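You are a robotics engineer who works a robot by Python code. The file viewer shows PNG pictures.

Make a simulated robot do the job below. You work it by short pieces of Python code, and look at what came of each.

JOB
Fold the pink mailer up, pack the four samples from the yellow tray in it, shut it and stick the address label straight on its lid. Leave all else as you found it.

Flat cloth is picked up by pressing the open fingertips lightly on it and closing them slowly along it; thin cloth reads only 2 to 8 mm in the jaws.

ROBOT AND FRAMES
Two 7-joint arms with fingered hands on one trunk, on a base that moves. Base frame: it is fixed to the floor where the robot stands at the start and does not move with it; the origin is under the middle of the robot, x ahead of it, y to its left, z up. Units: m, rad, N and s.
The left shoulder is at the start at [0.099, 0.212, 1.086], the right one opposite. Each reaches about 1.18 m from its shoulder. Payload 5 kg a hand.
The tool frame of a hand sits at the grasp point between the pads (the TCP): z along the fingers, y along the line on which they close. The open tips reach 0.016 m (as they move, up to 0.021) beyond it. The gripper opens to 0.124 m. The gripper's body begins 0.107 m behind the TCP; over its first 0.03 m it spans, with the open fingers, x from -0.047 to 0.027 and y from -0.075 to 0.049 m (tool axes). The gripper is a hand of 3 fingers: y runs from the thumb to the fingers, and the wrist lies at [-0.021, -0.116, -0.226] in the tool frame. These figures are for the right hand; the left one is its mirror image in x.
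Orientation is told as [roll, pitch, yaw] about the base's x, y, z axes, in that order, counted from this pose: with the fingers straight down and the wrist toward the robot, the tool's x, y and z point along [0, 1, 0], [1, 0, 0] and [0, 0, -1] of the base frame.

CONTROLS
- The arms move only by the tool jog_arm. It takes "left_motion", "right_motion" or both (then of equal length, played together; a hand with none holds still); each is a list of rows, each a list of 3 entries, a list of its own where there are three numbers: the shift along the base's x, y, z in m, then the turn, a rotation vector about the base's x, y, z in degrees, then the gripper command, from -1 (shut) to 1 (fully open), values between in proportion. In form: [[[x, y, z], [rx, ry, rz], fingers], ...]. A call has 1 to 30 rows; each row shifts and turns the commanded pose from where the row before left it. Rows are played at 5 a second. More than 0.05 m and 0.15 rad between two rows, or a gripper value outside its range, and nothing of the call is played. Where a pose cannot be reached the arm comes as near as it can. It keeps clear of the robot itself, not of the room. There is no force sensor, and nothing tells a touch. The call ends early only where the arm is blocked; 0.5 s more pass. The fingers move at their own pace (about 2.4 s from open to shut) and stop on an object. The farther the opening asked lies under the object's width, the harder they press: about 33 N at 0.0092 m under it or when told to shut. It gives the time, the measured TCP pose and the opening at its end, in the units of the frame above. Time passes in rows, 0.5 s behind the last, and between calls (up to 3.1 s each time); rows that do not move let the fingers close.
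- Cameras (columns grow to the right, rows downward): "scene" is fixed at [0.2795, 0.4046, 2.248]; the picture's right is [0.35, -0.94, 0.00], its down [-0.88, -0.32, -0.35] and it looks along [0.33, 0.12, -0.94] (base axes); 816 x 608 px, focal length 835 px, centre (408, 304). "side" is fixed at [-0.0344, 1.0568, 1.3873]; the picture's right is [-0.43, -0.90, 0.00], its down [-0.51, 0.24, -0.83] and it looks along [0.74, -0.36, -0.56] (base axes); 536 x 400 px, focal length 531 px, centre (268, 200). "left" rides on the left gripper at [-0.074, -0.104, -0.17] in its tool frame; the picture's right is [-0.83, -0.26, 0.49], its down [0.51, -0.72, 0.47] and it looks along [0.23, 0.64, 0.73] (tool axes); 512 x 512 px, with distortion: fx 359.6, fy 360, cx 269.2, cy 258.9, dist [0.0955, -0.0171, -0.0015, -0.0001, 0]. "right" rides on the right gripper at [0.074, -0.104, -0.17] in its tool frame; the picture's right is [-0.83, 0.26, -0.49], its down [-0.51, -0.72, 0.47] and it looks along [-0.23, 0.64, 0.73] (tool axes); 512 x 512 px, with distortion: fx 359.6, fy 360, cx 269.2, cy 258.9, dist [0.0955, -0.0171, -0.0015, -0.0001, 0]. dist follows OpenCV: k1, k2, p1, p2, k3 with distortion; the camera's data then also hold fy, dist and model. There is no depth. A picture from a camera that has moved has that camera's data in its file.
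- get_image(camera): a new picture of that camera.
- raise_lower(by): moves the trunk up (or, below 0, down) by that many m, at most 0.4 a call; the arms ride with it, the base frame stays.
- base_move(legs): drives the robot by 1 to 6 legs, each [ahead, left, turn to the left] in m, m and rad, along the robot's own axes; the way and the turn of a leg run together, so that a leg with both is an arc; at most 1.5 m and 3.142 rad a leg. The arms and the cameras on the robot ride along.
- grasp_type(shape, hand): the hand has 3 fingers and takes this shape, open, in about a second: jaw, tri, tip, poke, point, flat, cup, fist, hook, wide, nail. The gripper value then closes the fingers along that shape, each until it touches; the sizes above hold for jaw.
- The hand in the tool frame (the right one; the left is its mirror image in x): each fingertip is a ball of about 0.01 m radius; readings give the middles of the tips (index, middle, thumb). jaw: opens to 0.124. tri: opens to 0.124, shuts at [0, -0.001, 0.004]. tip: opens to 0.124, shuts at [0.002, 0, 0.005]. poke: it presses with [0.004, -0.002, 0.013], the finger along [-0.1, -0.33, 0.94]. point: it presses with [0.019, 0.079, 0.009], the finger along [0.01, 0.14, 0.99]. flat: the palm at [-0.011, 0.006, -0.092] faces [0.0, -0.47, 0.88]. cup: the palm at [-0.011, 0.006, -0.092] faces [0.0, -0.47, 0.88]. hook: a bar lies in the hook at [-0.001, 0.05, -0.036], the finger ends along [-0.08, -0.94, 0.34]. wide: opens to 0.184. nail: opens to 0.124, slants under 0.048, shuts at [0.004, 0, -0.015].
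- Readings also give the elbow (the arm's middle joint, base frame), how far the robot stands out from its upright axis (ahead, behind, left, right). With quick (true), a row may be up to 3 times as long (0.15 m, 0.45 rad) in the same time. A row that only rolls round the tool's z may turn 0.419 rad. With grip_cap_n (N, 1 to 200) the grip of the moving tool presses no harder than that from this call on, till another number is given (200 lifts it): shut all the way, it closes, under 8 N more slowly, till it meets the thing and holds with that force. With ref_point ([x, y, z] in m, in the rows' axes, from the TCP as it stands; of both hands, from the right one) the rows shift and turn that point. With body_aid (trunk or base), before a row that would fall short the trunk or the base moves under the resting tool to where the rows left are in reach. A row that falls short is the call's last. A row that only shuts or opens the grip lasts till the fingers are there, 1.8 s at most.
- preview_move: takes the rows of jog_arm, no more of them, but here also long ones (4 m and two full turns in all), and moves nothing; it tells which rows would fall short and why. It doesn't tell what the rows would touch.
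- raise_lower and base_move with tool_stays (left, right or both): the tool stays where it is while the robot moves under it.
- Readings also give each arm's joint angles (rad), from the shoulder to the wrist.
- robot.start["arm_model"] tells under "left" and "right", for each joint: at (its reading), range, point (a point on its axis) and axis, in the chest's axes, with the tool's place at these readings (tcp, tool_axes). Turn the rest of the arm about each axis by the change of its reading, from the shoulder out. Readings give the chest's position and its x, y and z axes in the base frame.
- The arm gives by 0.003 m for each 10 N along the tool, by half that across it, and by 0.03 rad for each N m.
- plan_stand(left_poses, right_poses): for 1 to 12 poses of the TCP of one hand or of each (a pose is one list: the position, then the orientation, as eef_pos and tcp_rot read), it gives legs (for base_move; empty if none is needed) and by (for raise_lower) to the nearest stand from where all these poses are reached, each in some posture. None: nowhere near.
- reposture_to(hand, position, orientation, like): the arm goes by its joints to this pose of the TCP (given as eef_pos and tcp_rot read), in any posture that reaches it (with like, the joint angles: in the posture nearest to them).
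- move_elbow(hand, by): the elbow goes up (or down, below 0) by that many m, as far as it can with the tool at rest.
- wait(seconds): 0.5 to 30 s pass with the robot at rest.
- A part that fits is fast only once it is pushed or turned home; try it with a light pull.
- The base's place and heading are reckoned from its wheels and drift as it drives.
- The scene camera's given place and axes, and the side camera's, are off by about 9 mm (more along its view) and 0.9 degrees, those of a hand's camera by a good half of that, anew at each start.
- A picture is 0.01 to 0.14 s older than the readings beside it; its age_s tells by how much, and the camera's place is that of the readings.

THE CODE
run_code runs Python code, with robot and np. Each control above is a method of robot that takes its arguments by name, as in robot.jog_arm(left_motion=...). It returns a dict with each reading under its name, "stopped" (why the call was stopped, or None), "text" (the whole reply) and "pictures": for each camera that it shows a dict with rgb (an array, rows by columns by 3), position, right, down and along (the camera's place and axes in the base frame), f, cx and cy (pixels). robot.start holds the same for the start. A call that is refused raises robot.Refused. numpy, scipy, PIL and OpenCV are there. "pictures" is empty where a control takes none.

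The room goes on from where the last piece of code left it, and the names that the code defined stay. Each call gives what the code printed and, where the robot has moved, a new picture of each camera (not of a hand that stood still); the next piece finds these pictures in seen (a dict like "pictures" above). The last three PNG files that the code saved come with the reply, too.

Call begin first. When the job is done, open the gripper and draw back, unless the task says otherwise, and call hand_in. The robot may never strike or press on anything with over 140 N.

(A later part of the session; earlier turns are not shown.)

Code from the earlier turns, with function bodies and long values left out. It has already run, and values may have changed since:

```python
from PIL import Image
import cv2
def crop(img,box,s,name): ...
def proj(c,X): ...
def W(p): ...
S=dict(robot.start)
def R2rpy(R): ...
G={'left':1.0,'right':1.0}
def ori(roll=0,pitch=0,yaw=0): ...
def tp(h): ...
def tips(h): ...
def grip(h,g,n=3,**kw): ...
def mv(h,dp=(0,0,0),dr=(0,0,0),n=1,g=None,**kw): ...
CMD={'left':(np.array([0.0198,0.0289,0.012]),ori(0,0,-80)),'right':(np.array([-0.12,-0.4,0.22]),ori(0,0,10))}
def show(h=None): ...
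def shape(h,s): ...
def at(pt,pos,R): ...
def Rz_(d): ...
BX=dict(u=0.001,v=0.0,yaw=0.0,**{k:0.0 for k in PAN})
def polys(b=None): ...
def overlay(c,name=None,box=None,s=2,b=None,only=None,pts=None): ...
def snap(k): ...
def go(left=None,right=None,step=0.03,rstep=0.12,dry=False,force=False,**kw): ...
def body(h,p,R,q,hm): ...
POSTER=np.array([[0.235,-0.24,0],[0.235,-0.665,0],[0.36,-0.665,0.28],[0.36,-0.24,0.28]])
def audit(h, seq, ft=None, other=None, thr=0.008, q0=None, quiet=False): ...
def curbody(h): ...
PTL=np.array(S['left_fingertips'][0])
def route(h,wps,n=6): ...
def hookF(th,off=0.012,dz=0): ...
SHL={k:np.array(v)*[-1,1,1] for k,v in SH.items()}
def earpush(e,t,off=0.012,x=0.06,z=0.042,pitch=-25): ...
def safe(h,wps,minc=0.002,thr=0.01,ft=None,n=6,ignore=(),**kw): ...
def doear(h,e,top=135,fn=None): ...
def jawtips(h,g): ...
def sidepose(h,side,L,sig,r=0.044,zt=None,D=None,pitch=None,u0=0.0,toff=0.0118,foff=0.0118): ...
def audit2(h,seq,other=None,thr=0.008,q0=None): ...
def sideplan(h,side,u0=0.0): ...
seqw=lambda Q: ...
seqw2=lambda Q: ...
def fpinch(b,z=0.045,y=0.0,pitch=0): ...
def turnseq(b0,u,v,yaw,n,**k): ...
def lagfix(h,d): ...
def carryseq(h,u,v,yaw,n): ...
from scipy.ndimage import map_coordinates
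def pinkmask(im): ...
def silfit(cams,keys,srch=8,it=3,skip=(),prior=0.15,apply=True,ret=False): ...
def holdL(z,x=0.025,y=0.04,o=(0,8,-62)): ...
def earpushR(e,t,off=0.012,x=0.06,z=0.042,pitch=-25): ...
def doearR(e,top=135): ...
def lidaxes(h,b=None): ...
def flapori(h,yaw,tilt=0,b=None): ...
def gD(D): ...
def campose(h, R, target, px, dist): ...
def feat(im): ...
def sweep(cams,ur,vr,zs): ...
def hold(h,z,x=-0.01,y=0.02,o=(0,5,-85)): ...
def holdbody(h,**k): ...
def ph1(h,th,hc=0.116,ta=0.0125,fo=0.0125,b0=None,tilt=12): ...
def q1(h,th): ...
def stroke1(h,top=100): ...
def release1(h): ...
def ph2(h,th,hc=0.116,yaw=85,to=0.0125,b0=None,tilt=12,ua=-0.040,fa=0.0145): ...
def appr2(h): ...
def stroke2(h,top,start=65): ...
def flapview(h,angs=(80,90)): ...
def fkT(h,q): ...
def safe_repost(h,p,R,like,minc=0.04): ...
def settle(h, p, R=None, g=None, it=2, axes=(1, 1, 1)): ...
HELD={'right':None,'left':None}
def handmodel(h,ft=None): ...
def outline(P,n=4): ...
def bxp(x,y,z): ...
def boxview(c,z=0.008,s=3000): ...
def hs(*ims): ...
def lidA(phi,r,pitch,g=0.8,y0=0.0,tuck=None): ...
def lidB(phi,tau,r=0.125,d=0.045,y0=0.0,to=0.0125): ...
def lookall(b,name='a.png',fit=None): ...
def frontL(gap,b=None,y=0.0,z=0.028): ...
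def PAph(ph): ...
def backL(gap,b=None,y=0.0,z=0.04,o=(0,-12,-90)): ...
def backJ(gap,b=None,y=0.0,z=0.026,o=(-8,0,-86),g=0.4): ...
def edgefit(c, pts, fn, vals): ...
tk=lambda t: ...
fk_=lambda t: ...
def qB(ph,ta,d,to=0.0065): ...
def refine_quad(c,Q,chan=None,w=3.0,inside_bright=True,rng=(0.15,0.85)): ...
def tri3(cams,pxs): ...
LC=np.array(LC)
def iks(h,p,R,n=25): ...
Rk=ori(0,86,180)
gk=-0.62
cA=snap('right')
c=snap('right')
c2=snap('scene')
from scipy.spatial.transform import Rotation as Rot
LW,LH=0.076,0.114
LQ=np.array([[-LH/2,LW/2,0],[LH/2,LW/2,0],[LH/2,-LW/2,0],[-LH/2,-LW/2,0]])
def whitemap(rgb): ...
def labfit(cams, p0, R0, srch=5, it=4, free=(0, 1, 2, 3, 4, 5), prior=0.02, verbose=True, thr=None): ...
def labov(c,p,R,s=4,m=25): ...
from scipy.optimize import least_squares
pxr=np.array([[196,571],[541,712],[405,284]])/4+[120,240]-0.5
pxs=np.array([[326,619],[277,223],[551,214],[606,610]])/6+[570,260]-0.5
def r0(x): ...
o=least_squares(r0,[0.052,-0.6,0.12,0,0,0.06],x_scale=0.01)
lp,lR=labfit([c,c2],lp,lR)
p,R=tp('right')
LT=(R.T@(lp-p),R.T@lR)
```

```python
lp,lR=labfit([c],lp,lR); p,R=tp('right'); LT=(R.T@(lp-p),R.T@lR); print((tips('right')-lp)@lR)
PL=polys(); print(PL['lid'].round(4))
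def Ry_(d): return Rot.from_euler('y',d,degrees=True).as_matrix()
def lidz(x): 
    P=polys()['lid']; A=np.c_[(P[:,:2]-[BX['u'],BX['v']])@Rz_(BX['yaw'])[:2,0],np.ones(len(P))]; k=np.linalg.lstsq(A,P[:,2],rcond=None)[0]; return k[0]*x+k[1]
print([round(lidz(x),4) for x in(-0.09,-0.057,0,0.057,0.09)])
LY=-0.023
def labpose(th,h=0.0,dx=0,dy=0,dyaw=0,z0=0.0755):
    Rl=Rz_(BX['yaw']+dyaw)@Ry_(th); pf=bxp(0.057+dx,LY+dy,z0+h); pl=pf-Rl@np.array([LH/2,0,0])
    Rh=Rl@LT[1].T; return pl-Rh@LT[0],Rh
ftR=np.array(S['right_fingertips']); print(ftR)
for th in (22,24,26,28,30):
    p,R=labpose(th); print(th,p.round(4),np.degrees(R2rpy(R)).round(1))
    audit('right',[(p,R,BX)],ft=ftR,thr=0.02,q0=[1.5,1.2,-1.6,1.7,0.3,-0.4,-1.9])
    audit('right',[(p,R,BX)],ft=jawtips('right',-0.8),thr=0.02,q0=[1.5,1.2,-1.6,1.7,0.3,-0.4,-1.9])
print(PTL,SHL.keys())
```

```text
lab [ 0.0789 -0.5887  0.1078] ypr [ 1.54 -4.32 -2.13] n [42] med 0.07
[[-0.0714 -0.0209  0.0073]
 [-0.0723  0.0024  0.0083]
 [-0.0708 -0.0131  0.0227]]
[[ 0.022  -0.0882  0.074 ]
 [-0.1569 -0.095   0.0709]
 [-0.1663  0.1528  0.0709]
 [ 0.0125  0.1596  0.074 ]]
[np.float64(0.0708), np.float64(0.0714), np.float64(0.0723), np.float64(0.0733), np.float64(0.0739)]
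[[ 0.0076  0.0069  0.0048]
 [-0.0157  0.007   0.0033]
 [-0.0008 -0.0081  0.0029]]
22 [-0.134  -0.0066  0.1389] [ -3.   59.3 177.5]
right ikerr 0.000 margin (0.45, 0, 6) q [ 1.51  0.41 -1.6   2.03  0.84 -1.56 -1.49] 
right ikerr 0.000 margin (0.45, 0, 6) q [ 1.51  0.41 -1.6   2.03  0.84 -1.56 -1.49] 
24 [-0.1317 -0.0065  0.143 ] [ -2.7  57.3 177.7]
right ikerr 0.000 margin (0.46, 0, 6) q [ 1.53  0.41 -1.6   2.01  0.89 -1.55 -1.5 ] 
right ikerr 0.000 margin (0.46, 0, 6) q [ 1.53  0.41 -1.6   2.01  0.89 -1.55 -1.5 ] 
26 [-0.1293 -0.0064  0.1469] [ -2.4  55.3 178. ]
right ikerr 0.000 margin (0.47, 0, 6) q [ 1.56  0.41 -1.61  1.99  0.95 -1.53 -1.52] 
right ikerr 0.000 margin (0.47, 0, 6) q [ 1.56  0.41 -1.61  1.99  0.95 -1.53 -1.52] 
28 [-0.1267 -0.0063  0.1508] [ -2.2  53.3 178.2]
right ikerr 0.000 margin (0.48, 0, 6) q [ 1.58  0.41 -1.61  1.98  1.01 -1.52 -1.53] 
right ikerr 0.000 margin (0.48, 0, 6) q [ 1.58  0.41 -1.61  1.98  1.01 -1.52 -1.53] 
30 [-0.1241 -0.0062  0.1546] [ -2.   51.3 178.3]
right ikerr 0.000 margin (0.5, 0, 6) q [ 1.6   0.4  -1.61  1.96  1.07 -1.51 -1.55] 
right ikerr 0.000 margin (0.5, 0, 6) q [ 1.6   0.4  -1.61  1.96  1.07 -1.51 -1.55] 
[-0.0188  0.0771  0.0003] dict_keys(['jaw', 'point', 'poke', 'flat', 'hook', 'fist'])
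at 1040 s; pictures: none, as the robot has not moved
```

```python
lp,lR=labfit([c],o.x[:3],Rot.from_rotvec(o.x[3:]).as_matrix()); lp,lR=labfit([c],lp,lR); p,R=tp('right'); LT=(R.T@(lp-p),R.T@lR); print((tips('right')-lp)@lR)
Image.fromarray(labov(c,lp,lR)).save('a.png')
for th in (20,22,24,26,28,30):
    p,R=labpose(th,z0=0.075); print(th,p.round(4),np.degrees(R2rpy(R)).round(1))
    audit('right',[(p,R,BX)],ft=ftR,thr=0.02,q0=[1.5,1.2,-1.6,1.7,0.3,-0.4,-1.9])
    audit('right',[(p,R,BX)],ft=jawtips('right',-0.8),thr=0.02,q0=[1.5,1.2,-1.6,1.7,0.3,-0.4,-1.9])
```

```text
lab [ 0.0568 -0.602   0.1201] ypr [ 4.32 -1.16 -0.96] n [62] med 0.04
lab [ 0.0569 -0.602   0.1201] ypr [ 4.33 -1.17 -0.96] n [62] med 0.04
[[-0.0499 -0.0054 -0.0087]
 [-0.0497  0.018  -0.0082]
 [-0.0498  0.0028  0.0066]]
20 [-0.1222  0.0098  0.1117] [  1.   64.5 178.8]
right ikerr 0.000 margin (0.39, 0, 6) q [ 1.41  0.35 -1.59  1.96  0.66 -1.62 -1.49] middle-F 2@0; middle-lid 5@0; middle-tuck 5@0; middletip-lid 14@0
right ikerr 0.000 margin (0.39, 0, 6) q [ 1.41  0.35 -1.59  1.96  0.66 -1.62 -1.49] middle-F -4@0; middle-lid -2@0; middle-tuck -2@0; middletip-lid 6@0; index-F 8@0; index-lid 9@0; index-tuck 11@0; indextip-lid 11@0; middletip-tuck 20@0
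22 [-0.1209  0.0098  0.1153] [  1.3  62.5 179. ]
right ikerr 0.000 margin (0.4, 0, 6) q [ 1.44  0.34 -1.6   1.95  0.72 -1.61 -1.49] middle-F 6@0; middle-lid 10@0; middle-tuck 10@0; middletip-lid 18@0
right ikerr 0.000 margin (0.4, 0, 6) q [ 1.44  0.34 -1.6   1.95  0.72 -1.61 -1.49] middle-F 1@0; middle-lid 3@0; middle-tuck 3@0; middletip-lid 10@0; index-F 13@0; index-lid 14@0; indextip-lid 15@0; index-tuck 16@0
24 [-0.1194  0.0099  0.1188] [  1.5  60.5 179.2]
right ikerr 0.000 margin (0.41, 0, 6) q [ 1.46  0.34 -1.6   1.94  0.78 -1.6  -1.5 ] middle-F 11@0; middle-lid 15@0; middle-tuck 15@0
right ikerr 0.000 margin (0.41, 0, 6) q [ 1.46  0.34 -1.6   1.94  0.78 -1.6  -1.5 ] middle-F 6@0; middle-lid 8@0; middle-tuck 8@0; middletip-lid 14@0; index-F 18@0; index-lid 18@0; indextip-lid 19@0
26 [-0.1178  0.0099  0.1223] [  1.7  58.5 179.4]
right ikerr 0.000 margin (0.42, 0, 6) q [ 1.49  0.34 -1.6   1.92  0.84 -1.59 -1.51] middle-F 17@0; middle-lid 20@0; middle-tuck 20@0
right ikerr 0.000 margin (0.42, 0, 6) q [ 1.49  0.34 -1.6   1.92  0.84 -1.59 -1.51] middle-F 11@0; middle-lid 12@0; middle-tuck 13@0; middletip-lid 18@0
28 [-0.1161  0.01    0.1258] [  1.9  56.5 179.6]
right ikerr 0.000 margin (0.43, 0, 6) q [ 1.51  0.34 -1.6   1.91  0.89 -1.58 -1.52] 
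right ikerr 0.000 margin (0.43, 0, 6) q [ 1.51  0.34 -1.6   1.91  0.89 -1.58 -1.52] middle-F 16@0; middle-lid 16@0; middle-tuck 18@0
30 [-0.1143  0.0101  0.1292] [  2.   54.5 179.7]
right ikerr 0.000 margin (0.44, 0, 6) q [ 1.53  0.34 -1.6   1.89  0.95 -1.57 -1.53] 
right ikerr 0.000 margin (0.44, 0, 6) q [ 1.53  0.34 -1.6   1.89  0.95 -1.57 -1.53] 
at 1040 s; pictures: a.png
```

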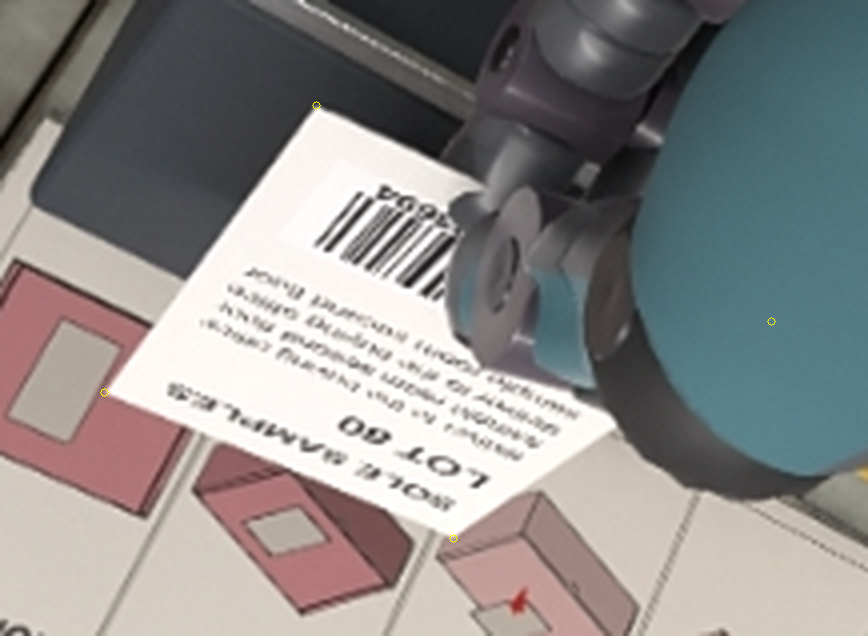

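```python
TH=25
pR,RR=labpose(TH,z0=0.075)
qR,_,_,_=audit('right',[(pR,RR,BX)],ft=ftR,q0=[1.5,1.2,-1.6,1.7,0.3,-0.4,-1.9])
bR=body('right',pR,RR,qR,handmodel('right',ftR))
def pin(x,y,z,o=(0,5,-85)):
    R=Rz_(BX['yaw'])@ori(*o); return at(PTL,bxp(x,y,z),R),R
print(S['left_joint angles'])
for o in [(0,5,-85),(0,15,-85),(0,15,-70),(0,20,-90),(0,15,-100),(0,10,-60)]:
    p,R=pin(0.05,LY,0.087,o)
    for q0 in ([1.3,1.3,-1.0,1.9,1.6,-1.0,-0.4],None):
        print(o,end=' '); q,_,_,_=audit('left',[(p,R,BX)],ft=SHL['point'],other=bR,thr=0.03,q0=q0)
print(SHL['point'])
```

```text
right ikerr 0.000 margin (0.41, 0, 6) q [ 1.47  0.34 -1.6   1.93  0.81 -1.6  -1.5 ] 
[2.115, 1.183, -2.168, 1.576, -0.73, 0.88, 1.866]
(0, 5, -85) left ikerr 0.000 margin (0.82, 0, 6) q [ 1.31  0.71 -1.16  1.47  1.59 -1.19 -0.86] indextip-lid 2@0; index-lid 24@0
(0, 5, -85) left ikerr 0.000 margin (0.36, 0, 3) q [ 1.97  0.65 -2.2   1.47 -0.8   0.68  2.02] indextip-lid 2@0; index-lid 24@0
(0, 15, -85) left ikerr 0.000 margin (0.69, 0, 6) q [ 1.37  0.66 -1.21  1.48  1.46 -1.31 -0.74] indextip-lid 2@0; index-lid 24@0
(0, 15, -85) left ikerr 0.000 margin (0.28, 0, 3) q [ 2.05  0.56 -2.28  1.48 -0.94  0.73  2.22] indextip-lid 2@0; index-lid 24@0
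(0, 15, -70) left ikerr 0.000 margin (0.75, 0, 6) q [ 1.35  0.72 -1.2   1.6   1.36 -1.25 -0.41] indextip-lid 2@0; index-lid 24@0
(0, 15, -70) left ikerr 0.000 margin (0.17, 0, 3) q [ 2.13  0.56 -2.4   1.6  -1.03  0.57  2.59] indextip-lid 2@0; index-lid 24@0
(0, 20, -90) left ikerr 0.000 margin (0.61, 0, 6) q [ 1.41  0.61 -1.23  1.44  1.43 -1.4  -0.8 ] indextip-lid 2@0; index-lid 24@0
(0, 20, -90) left ikerr 0.000 margin (0.28, 0, 3) q [ 2.06  0.5  -2.29  1.44 -0.98  0.81  2.2 ] indextip-lid 2@0; index-lid 24@0
(0, 15, -100) left ikerr 0.000 margin (0.61, 0, 6) q [ 1.41  0.59 -1.22  1.36  1.54 -1.39 -1.05] indextip-lid 2@0; index-lid 24@0
(0, 15, -100) left ikerr 0.000 margin (0.36, 0, 3) q [ 1.99  0.52 -2.21  1.36 -0.88  0.89  1.91] indextip-lid 2@0; index-lid 24@0
(0, 10, -60) left ikerr 0.000 margin (0.82, 0, 4) q [ 1.3   0.78 -1.19  1.7   1.29 -1.13 -0.21] indextip-lid 2@0; index-lid 24@0; camera-OTHER 33@0; thumb-OTHER 48@0; thumbtip-OTHER 50@0
(0, 10, -60) left ikerr 0.000 margin (0.06, 0, 3) q [ 2.19  0.57 -2.51  1.7  -1.09  0.37  2.82] indextip-lid 2@0; index-lid 24@0; camera-OTHER 33@0; thumb-OTHER 48@0; thumbtip-OTHER 50@0
[[-0.0185  0.076   0.001 ]
 [ 0.014  -0.0091 -0.069 ]
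 [-0.023   0.0372 -0.0325]]
at 1040 s; pictures: none, as the robot has not moved
```

```python
shape('left','point')
pL0,RL0=pin(0.03,0.16,0.17)
print(pL0)
safe_repost('left',pL0,RL0,[1.3,1.1,-1.0,1.7,1.6,-1.0,-0.7]); show()
c=snap('right'); p,R=tp('right'); lp,lR=labfit([c],p+R@LT[0],R@LT[1]); print((tips('right')-lp)@lR)
```

```text
[-0.0429  0.2717  0.177 ]
left ikerr 0.0 [ 1.34  0.98 -1.07  1.5   1.78 -1.34 -1.05] (np.float64(0.085), ('indextip', 'L'), np.float64(0.93))
left [-0.0427  0.2725  0.1759] rpy [ -0.1   5.3 -82.8] err [ 0.2  0.8 -1.1] [0.3 0.1 0. ] w 0.0 point q [ 1.32  0.97 -1.04  1.5   1.76 -1.35 -1.05] elb [-0.45  0.52  0.39]
left [-0.0427  0.2725  0.1759] rpy [ -0.1   5.3 -82.8] err [ 0.2  0.8 -1.1] [0.3 0.1 0. ] w 0.0 point q [ 1.32  0.97 -1.04  1.5   1.76 -1.35 -1.05] elb [-0.45  0.52  0.39]
right [ 0.0038 -0.6037  0.1173] rpy [ -2.3  85.9 177.8] err [ 1.8 -0.1 -1.2] [0.2 0.1 0. ] w 0.0005 jaw q [ 1.35  1.35 -1.6   1.78  0.46 -0.48 -1.97] elb [-0.57 -0.74  0.46]
lab [ 0.0572 -0.6022  0.1197] ypr [ 3.71 -1.26 -1.7 ] n [62] med 0.04
[[-0.0498 -0.0057 -0.0087]
 [-0.0497  0.0169 -0.0088]
 [-0.0498  0.0023  0.0067]]
at 1047 s; pictures: scene, left, side
```

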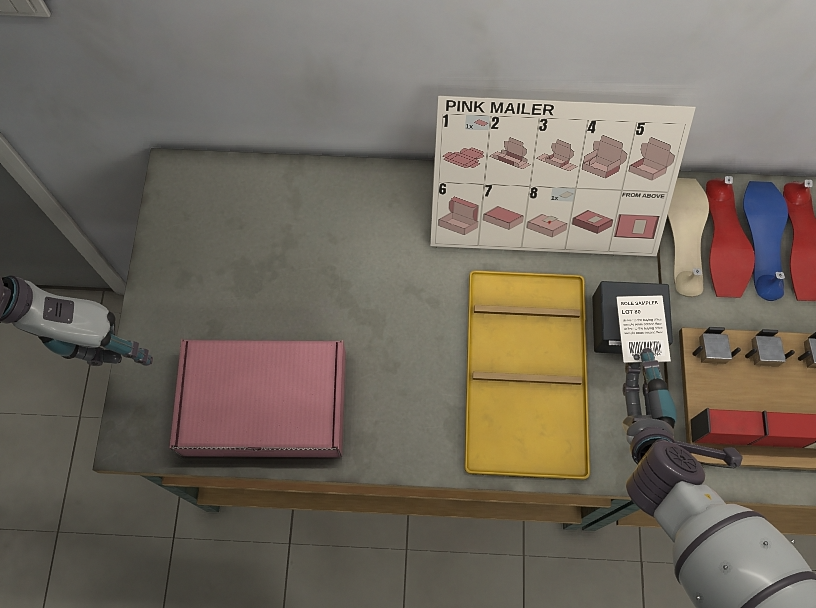

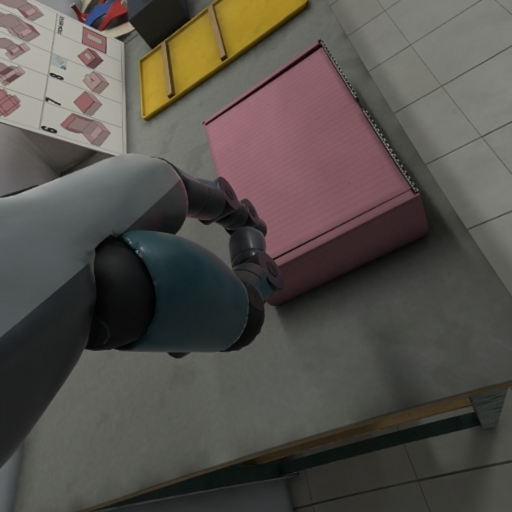

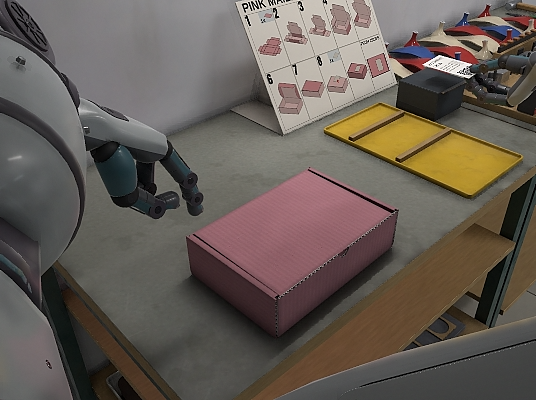

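```python
def updLT(c=None):
    global LT
    c=c or snap('right'); p,R=tp('right'); lp,lR=labfit([c],p+R@LT[0],R@LT[1]); LT=(R.T@(lp-p),R.T@lR); print((tips('right')-lp)@lR); return lp,lR
updLT(c)
HELD['right']=LT[0]+np.vstack([LQ,LQ*[1,0,1],LQ*[0,1,1]])@LT[1].T
p1,R1=labpose(TH,h=0.03,z0=0.075); p2,R2=labpose(15,h=0.08,dy=-0.2,z0=0.075)
wps=[(np.array([-0.04,-0.55,0.18]),Rk,-1),(p2,R2,-1),(p1+[0,0,0.02],R1,-1),(p1,R1,-1,3)]
safe('right',wps,ft=ftR,thr=0.03,minc=0.01,step=0.025); show('right')
c=snap('right'); lp,lR=updLT(c)
```

```text
lab [ 0.0572 -0.6022  0.1197] ypr [ 3.71 -1.26 -1.7 ] n [62] med 0.04
[[-0.0498 -0.0057 -0.0087]
 [-0.0497  0.0169 -0.0088]
 [-0.0498  0.0023  0.0067]]
right ikerr 0.000 margin (0.24, 10, 4) q [ 1.45  0.35 -1.52  1.96  0.81 -1.65 -1.53] load-lid 28@23
right [-0.1183  0.0091  0.1519] rpy [ -0.2  59.6 177.8] err [ 0.3 -0.4  1.3] [ 0.  -0.  -0.2] w 0.0005 jaw q [ 1.46  0.35 -1.52  1.96  0.82 -1.65 -1.53] elb [-0.27 -0.41  0.36]
lab [-0.0705  0.009   0.1297] ypr [ 2.2  24.9   0.35] n [64] med 0.04
[[-0.049  -0.0057 -0.0075]
 [-0.048   0.0185 -0.0078]
 [-0.0489  0.0023  0.0079]]
at 1055 s; pictures: scene, right, side
```

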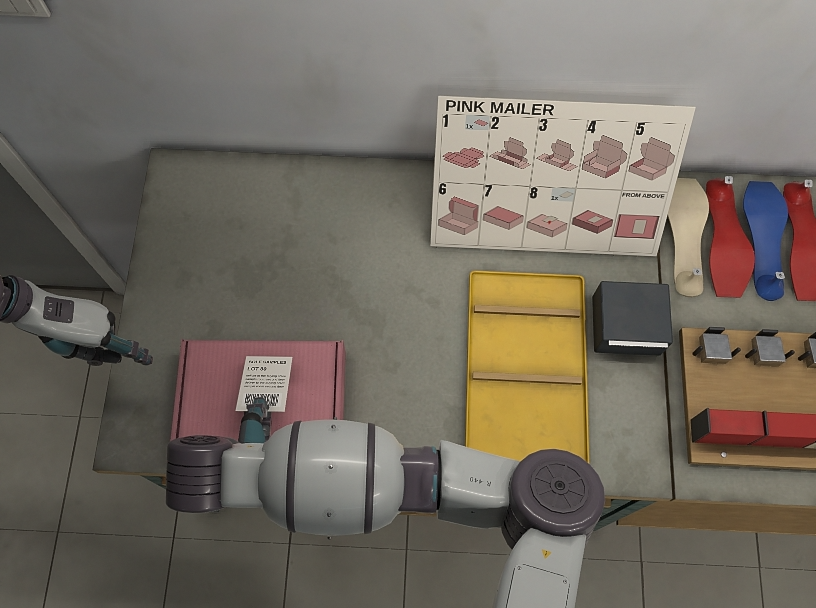

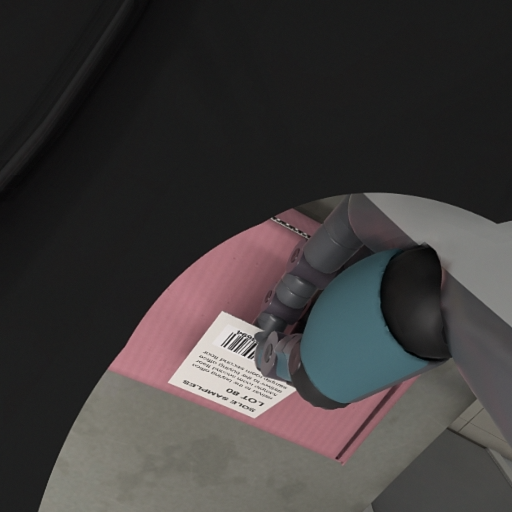

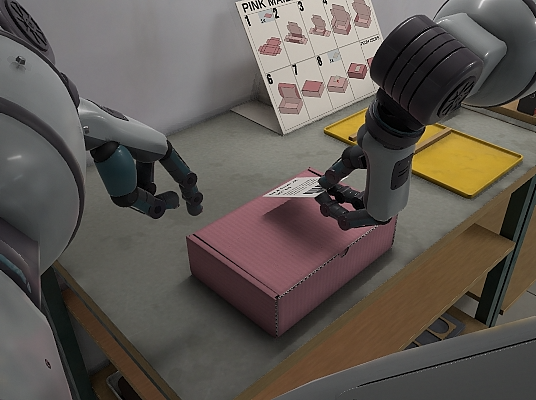

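```python
cs=snap('scene'); cd=snap('side'); cl=snap('left'); cr=c
for nm,cc in (('scene',cs),('side',cd),('left',cl),('right',cr)):
    print(nm,end=' '); silfit([cc],['u','v','yaw'],apply=False)
Image.fromarray(hs(overlay(cs,None,(150,320,370,480),4,only=['lid','Ls','Rs'],pts=lp+LQ@lR.T),overlay(cd,None,(170,140,420,350),4,only=['lid','F','L'],pts=lp+LQ@lR.T))).save('a.png')
Image.fromarray(hs(overlay(cl,None,(180,0,450,320),3,only=['lid','F','L'],pts=lp+LQ@lR.T),overlay(cr,None,(90,190,440,480),3,only=['lid','Ls','Rs'],pts=lp+LQ@lR.T))).save('b.png')
```

```text
scene fit {'u': -0.0762, 'v': 0.0318, 'yaw': 2.3} n 155 med 0.44
side fit {'u': -0.0762, 'v': 0.0325, 'yaw': 2.4} n 222 med 0.31
left fit {'u': -0.0741, 'v': 0.0341, 'yaw': 1.5} n 132 med 0.71
right fit {'u': -0.0747, 'v': 0.03, 'yaw': 2.4} n 99 med 0.05
at 1055 s; pictures: a.png, b.png
```

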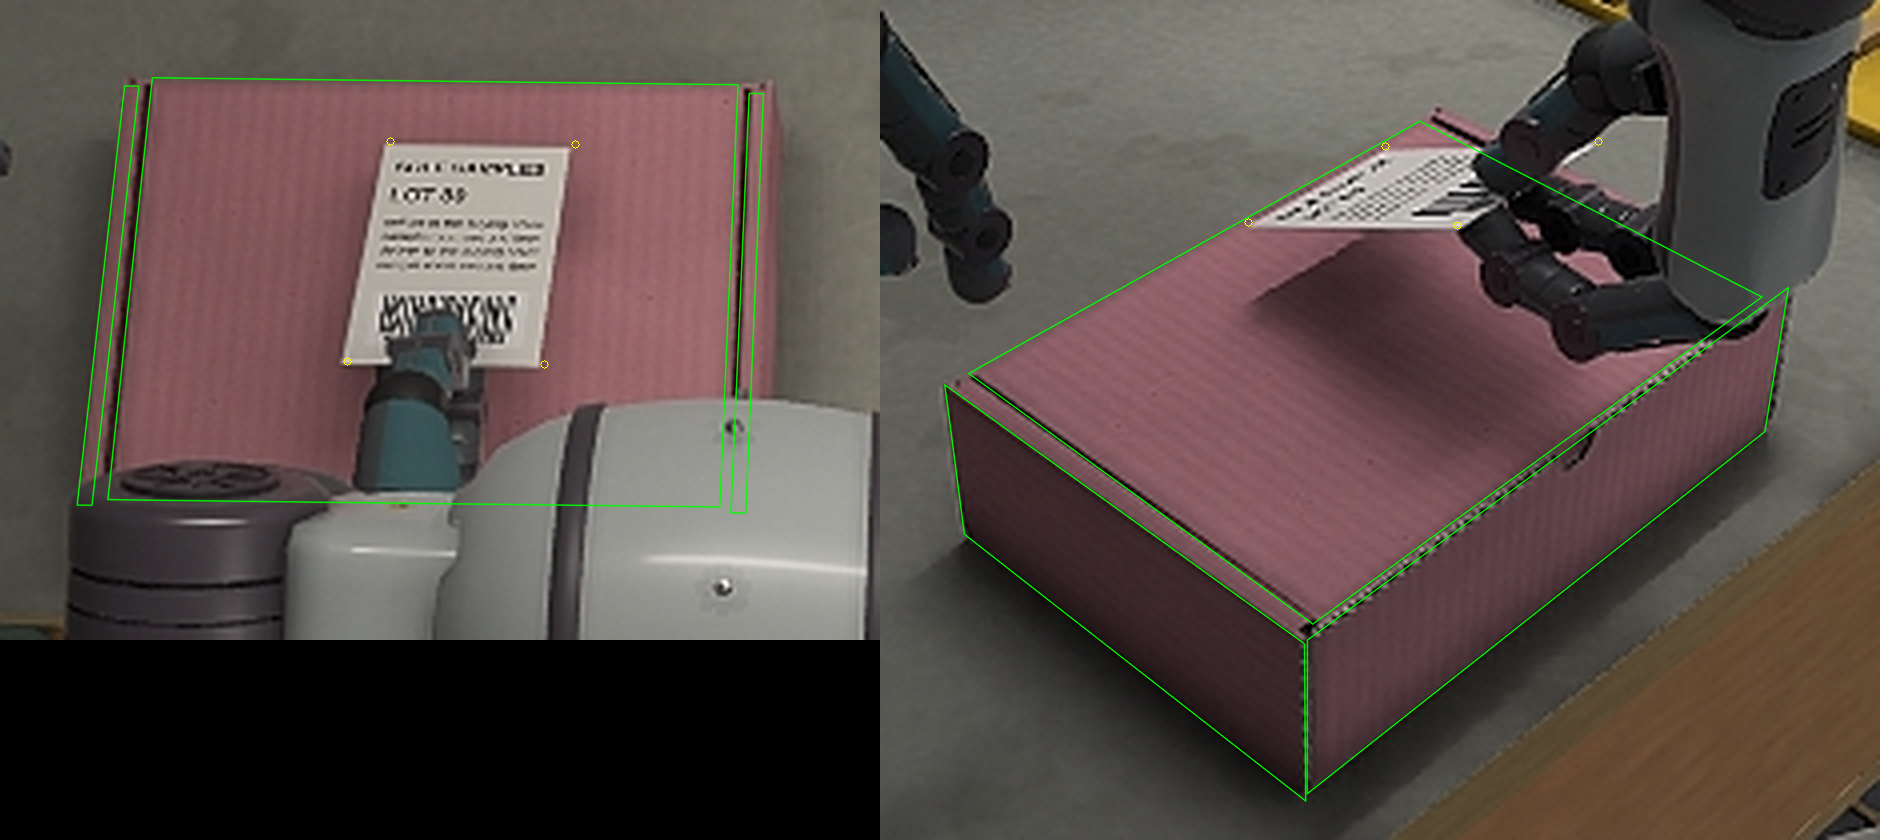

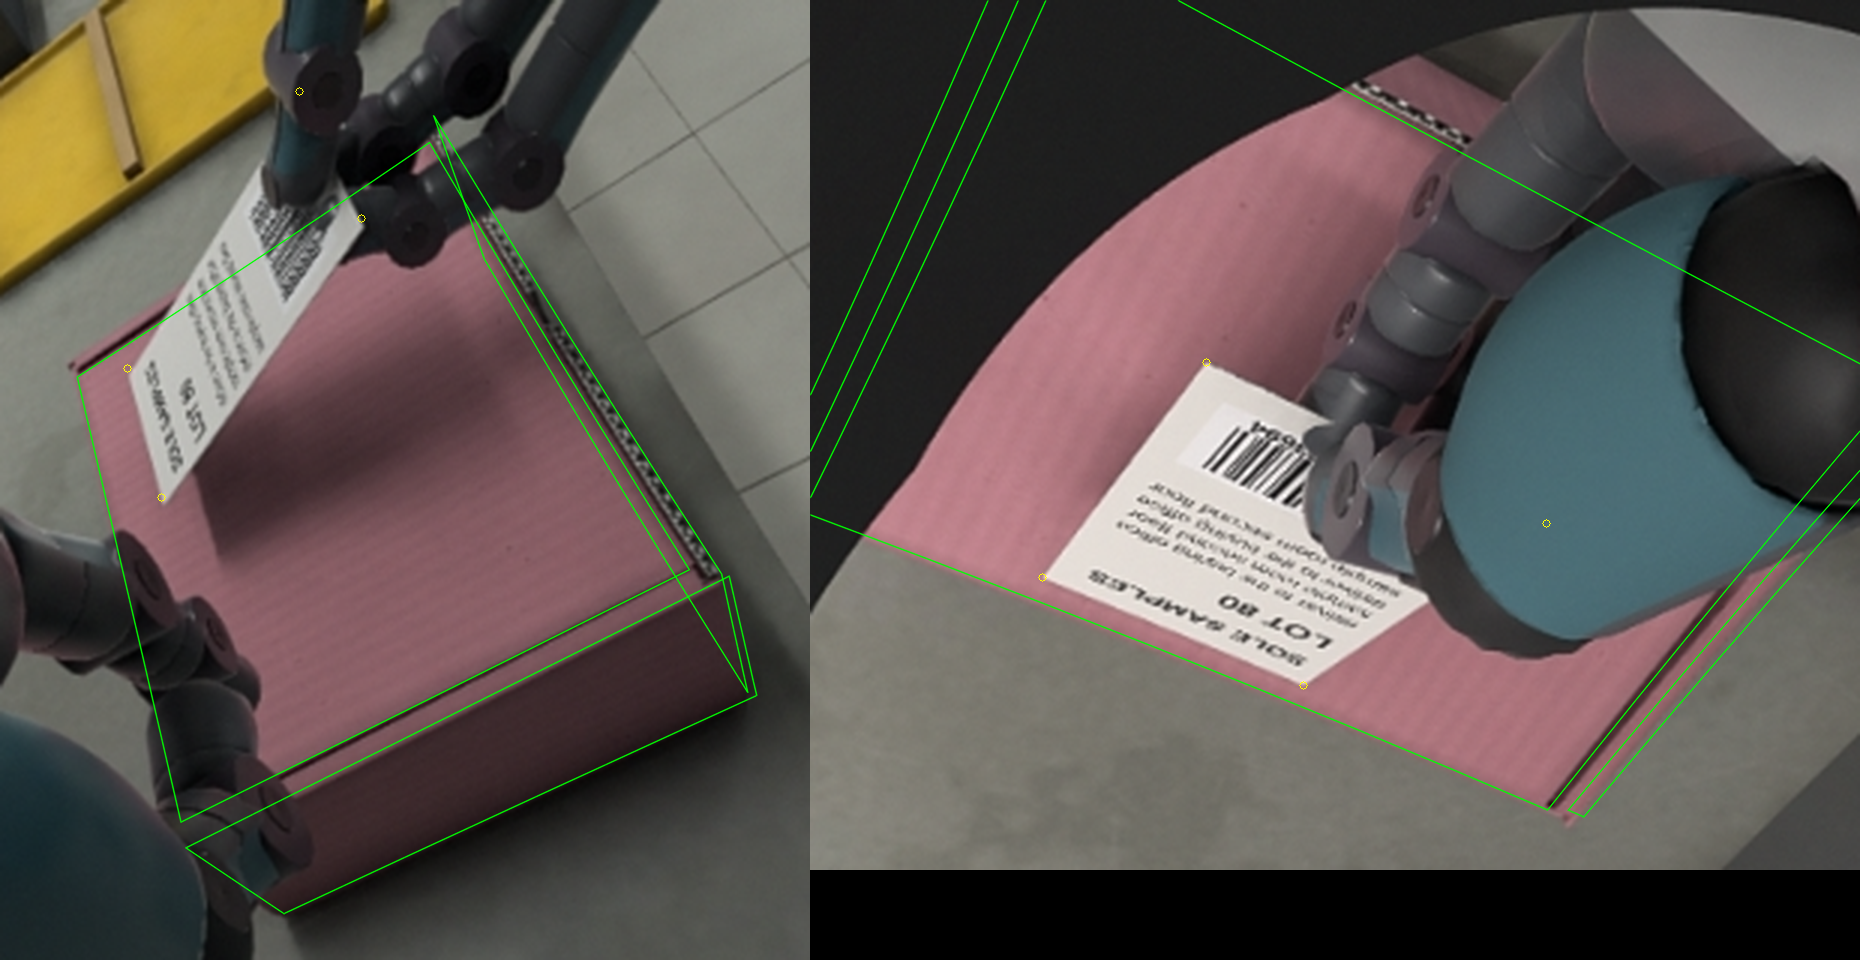

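```python
print(POSTER)
def cardview(c,s=2500,a=(0.35,1.0),b=(0,0.55)):
    P=POSTER; 
    idx=np.argsort(P[:,2]); lo=P[idx[:2]]; hi=P[idx[2:]]; BLc=lo[np.argmax(lo[:,1])]; BRc=lo[np.argmin(lo[:,1])]; TLc=hi[np.argmax(hi[:,1])]
    ex=BRc-BLc; ey=TLc-BLc
    A,B=np.meshgrid(np.arange(a[0],a[1],1/s/np.linalg.norm(ex)),np.arange(b[1],b[0],-1/s/np.linalg.norm(ey)))
    X=W(BLc+A.reshape(-1,1)*ex+B.reshape(-1,1)*ey); uv=proj(c,X).reshape(A.shape+(2,)).astype(np.float32)
    return cv2.remap(c['rgb'],uv[...,0],uv[...,1],cv2.INTER_CUBIC)
Image.fromarray(cardview(cA,5500,(0.35,1.05),(-0.02,0.5))).save('a.png')
```

```text
[[ 0.243 -0.244  0.   ]
 [ 0.243 -0.669  0.   ]
 [ 0.368 -0.669  0.28 ]
 [ 0.368 -0.244  0.28 ]]
at 1055 s; pictures: a.png
```

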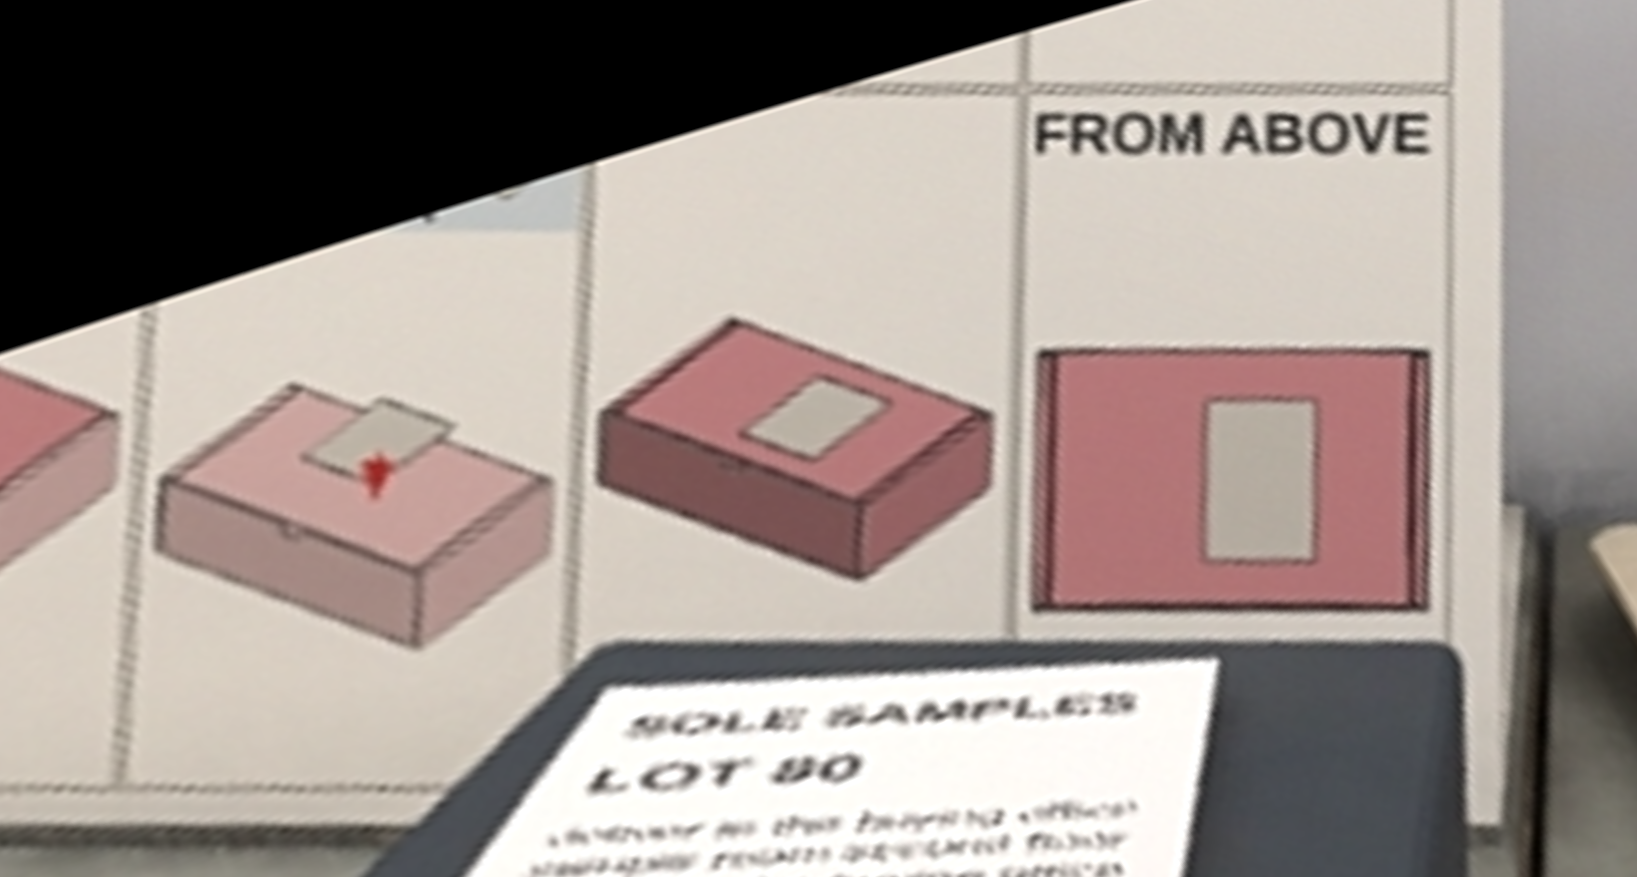

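```python
LY=-0.021; BX['yaw']=2.3; BX['u']=-0.0761; BX['v']=0.0321
HELD['right']=None
p1,R1=labpose(TH,h=0.005,dx=0.0005,z0=0.0745)
pL1,RL1=pin(0.050,LY,0.0745+0.0143+0.025); pL05,_=pin(0.05,0.06,0.14)
audit('left',route('left',[(pL05,RL1,1),(pL1,RL1,1)]),ft=SHL['point'],other=curbody('right'),thr=0.03)
go(left=[(pL05,RL1,G['left']),(pL1,RL1,G['left'],4)],right=[(p1,R1,-1,8)]); show()
def labrep(lp,lR):
    Rb=Rz_(BX['yaw']); X=((lp+LQ@lR.T)-[BX['u'],BX['v'],0])@Rb; print('corners(box frame)\n',X.round(4),'ypr',Rot.from_matrix(Rb.T@lR).as_euler('ZYX',degrees=True).round(2))
cr=snap('right'); lp,lR=updLT(cr); labrep(lp,lR)
cs=snap('scene'); cd=snap('side'); cl=snap('left')
labrep(*labfit([cs,cd],lp,lR,thr=140))
Image.fromarray(hs(overlay(cs,None,(150,320,370,480),4,only=[],pts=lp+LQ@lR.T),overlay(cd,None,(200,150,420,300),4,only=[],pts=lp+LQ@lR.T))).save('a.png')
```

```text
left ikerr 0.000 margin (0.67, 0, 6) q [ 1.32  0.72 -1.13  1.5   1.59 -1.23 -0.84] indextip-lid 29@11
left [-0.0162  0.0924  0.1212] rpy [  0.1   4.9 -82.7] err [0.2 0.7 0.4] [-0.1 -0.1  0. ] w 0.0 point q [ 1.3   0.71 -1.11  1.49  1.58 -1.24 -0.84] elb [-0.38  0.43  0.34]
right [-0.116   0.0117  0.1282] rpy [  0.9  59.6 179.1] err [1.1 0.3 2.4] [-0.2 -0.1  0.2] w 0.0005 jaw q [ 1.43  0.35 -1.55  1.93  0.79 -1.61 -1.54] elb [-0.28 -0.41  0.35]
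lab [-0.0677  0.0115  0.1063] ypr [ 2.39 24.87 -0.26] n [51] med 0.04
[[-0.0494 -0.0055 -0.0079]
 [-0.0484  0.0187 -0.0082]
 [-0.0493  0.0025  0.0074]]
corners(box frame)
 [[-0.0443  0.017   0.1301]
 [ 0.0591  0.0171  0.0821]
 [ 0.0594 -0.0589  0.0824]
 [-0.044  -0.059   0.1304]] ypr [ 0.09 24.87 -0.26]
lab [-0.0698  0.0129  0.105 ] ypr [ 2.14 24.9  -0.08] n [63, 50] med 0.09
corners(box frame)
 [[-0.0461  0.0187  0.129 ]
 [ 0.0573  0.0184  0.081 ]
 [ 0.0571 -0.0576  0.0811]
 [-0.0463 -0.0573  0.1291]] ypr [-0.16 24.9  -0.08]
at 1057 s; pictures: scene, right, left, side, a.png
```

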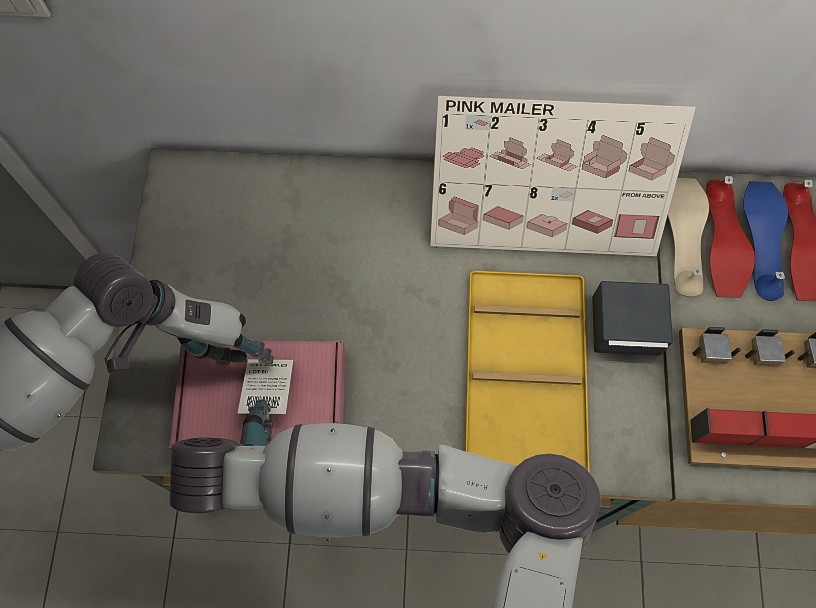

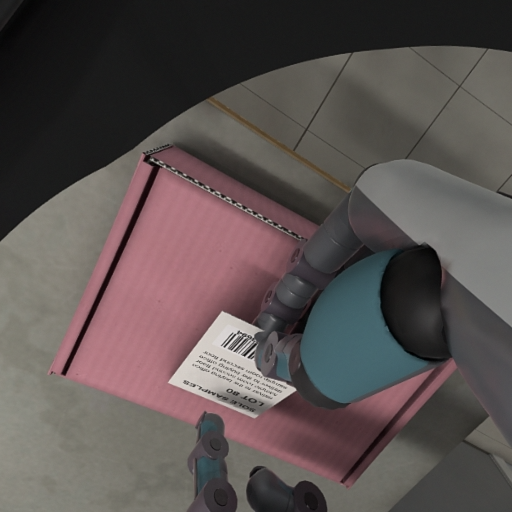

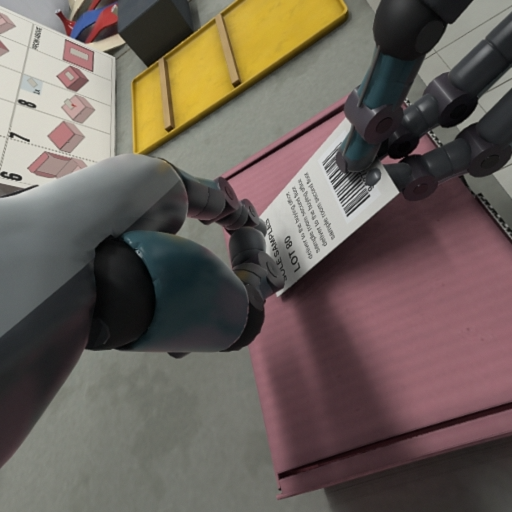

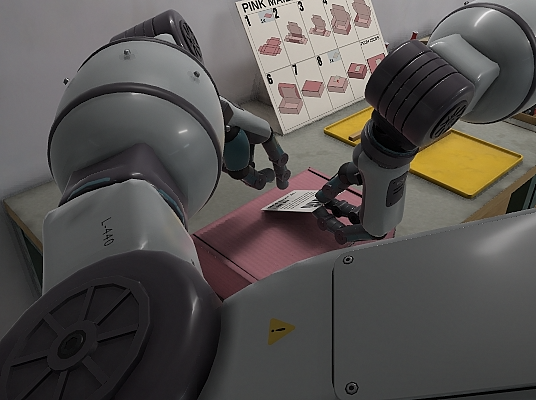

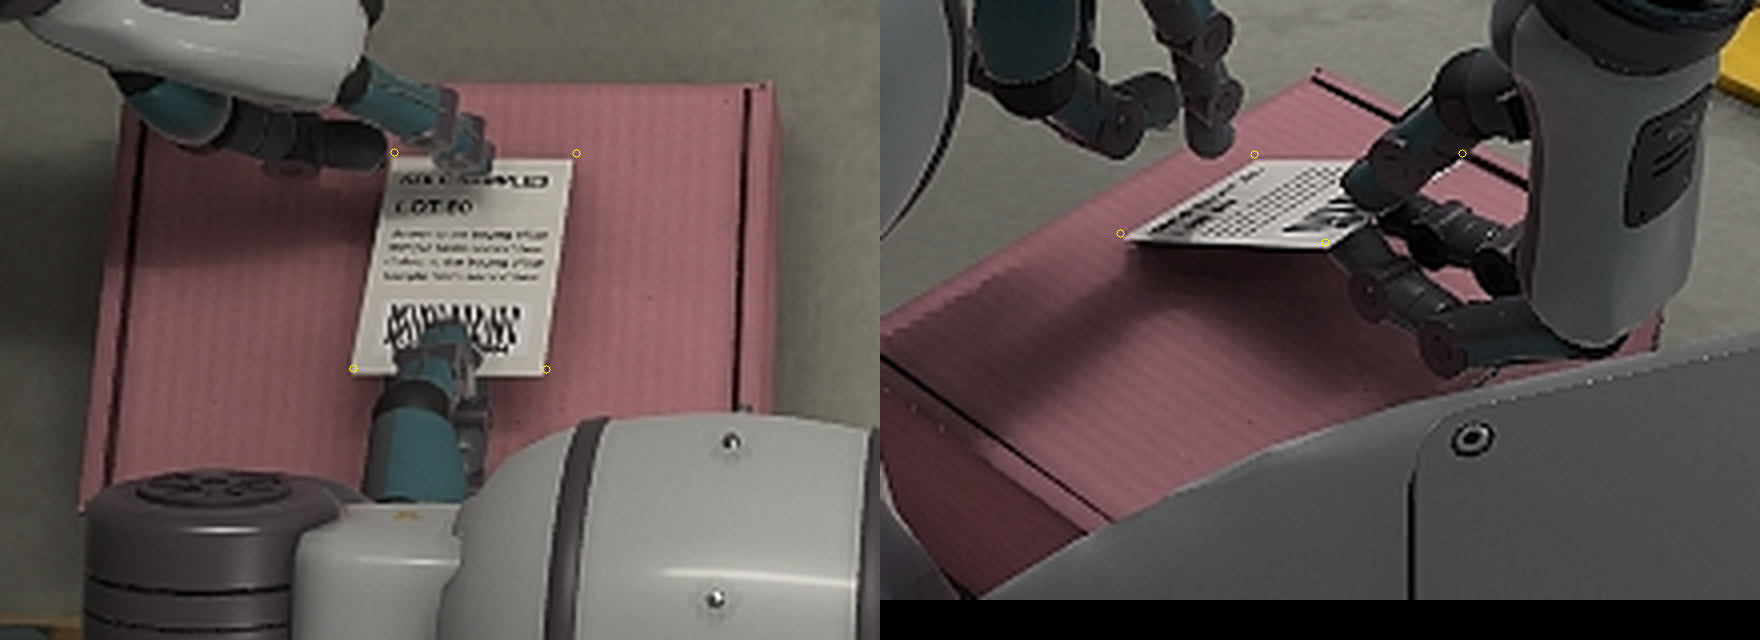

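```python
for dz in (0.005,0.003):
    mv('right',(0,-0.0004,-dz),n=3); show('right')
    cr=snap('right'); lp,lR=updLT(cr); labrep(lp,lR)
cs=snap('scene'); cd=snap('side'); cl=snap('left')
labrep(*labfit([cs,cd],lp,lR,thr=140))
print((tips('left')[0]-[BX['u'],BX['v'],0])@Rz_(BX['yaw']))
Image.fromarray(hs(overlay(cl,None,(220,80,480,330),3.5,only=[]),overlay(cd,None,(220,160,400,280),5,only=[]))).save('a.png')
```

```text
right [-0.1165  0.0101  0.1213] rpy [  0.5  59.7 178.7] err [ 0.6 -0.9  0.5] [-0.  -0.2  0.1] w 0.0005 jaw q [ 1.43  0.35 -1.55  1.92  0.78 -1.61 -1.54] elb [-0.28 -0.4   0.34]
lab [-0.0675  0.0117  0.0989] ypr [ 2.32 24.99 -0.13] n [58] med 0.04
[[-0.0503 -0.0072 -0.0079]
 [-0.0493  0.017  -0.0081]
 [-0.0503  0.0008  0.0075]]
corners(box frame)
 [[-0.0439  0.0173  0.1229]
 [ 0.0594  0.0173  0.0747]
 [ 0.0595 -0.0587  0.0749]
 [-0.0438 -0.0587  0.123 ]] ypr [ 0.02 24.99 -0.13]
right [-0.1166  0.0114  0.1178] rpy [  0.4  59.7 178.7] err [ 0.5  0.8 -0. ] [ 0.  -0.2  0.2] w 0.0005 jaw q [ 1.42  0.35 -1.56  1.92  0.77 -1.6  -1.54] elb [-0.28 -0.4   0.34]
lab [-0.0674  0.0109  0.0961] ypr [ 2.39 23.46 -0.11] n [51] med 0.03
[[-0.0504 -0.0051 -0.0072]
 [-0.0494  0.0191 -0.0075]
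 [-0.0499  0.0029  0.0081]]
corners(box frame)
 [[-0.0445  0.0164  0.1187]
 [ 0.0601  0.0166  0.0733]
 [ 0.0602 -0.0594  0.0734]
 [-0.0443 -0.0596  0.1188]] ypr [ 0.09 23.46 -0.11]
lab [-0.0691  0.0132  0.0976] ypr [ 2.56 23.48 -0.09] n [60, 51] med 0.09
corners(box frame)
 [[-0.0463  0.0186  0.1203]
 [ 0.0583  0.0191  0.0749]
 [ 0.0587 -0.0569  0.075 ]
 [-0.0459 -0.0574  0.1204]] ypr [ 0.26 23.48 -0.09]
[ 0.0505 -0.0216  0.1142]
at 1059 s; pictures: scene, right, side, a.png
```

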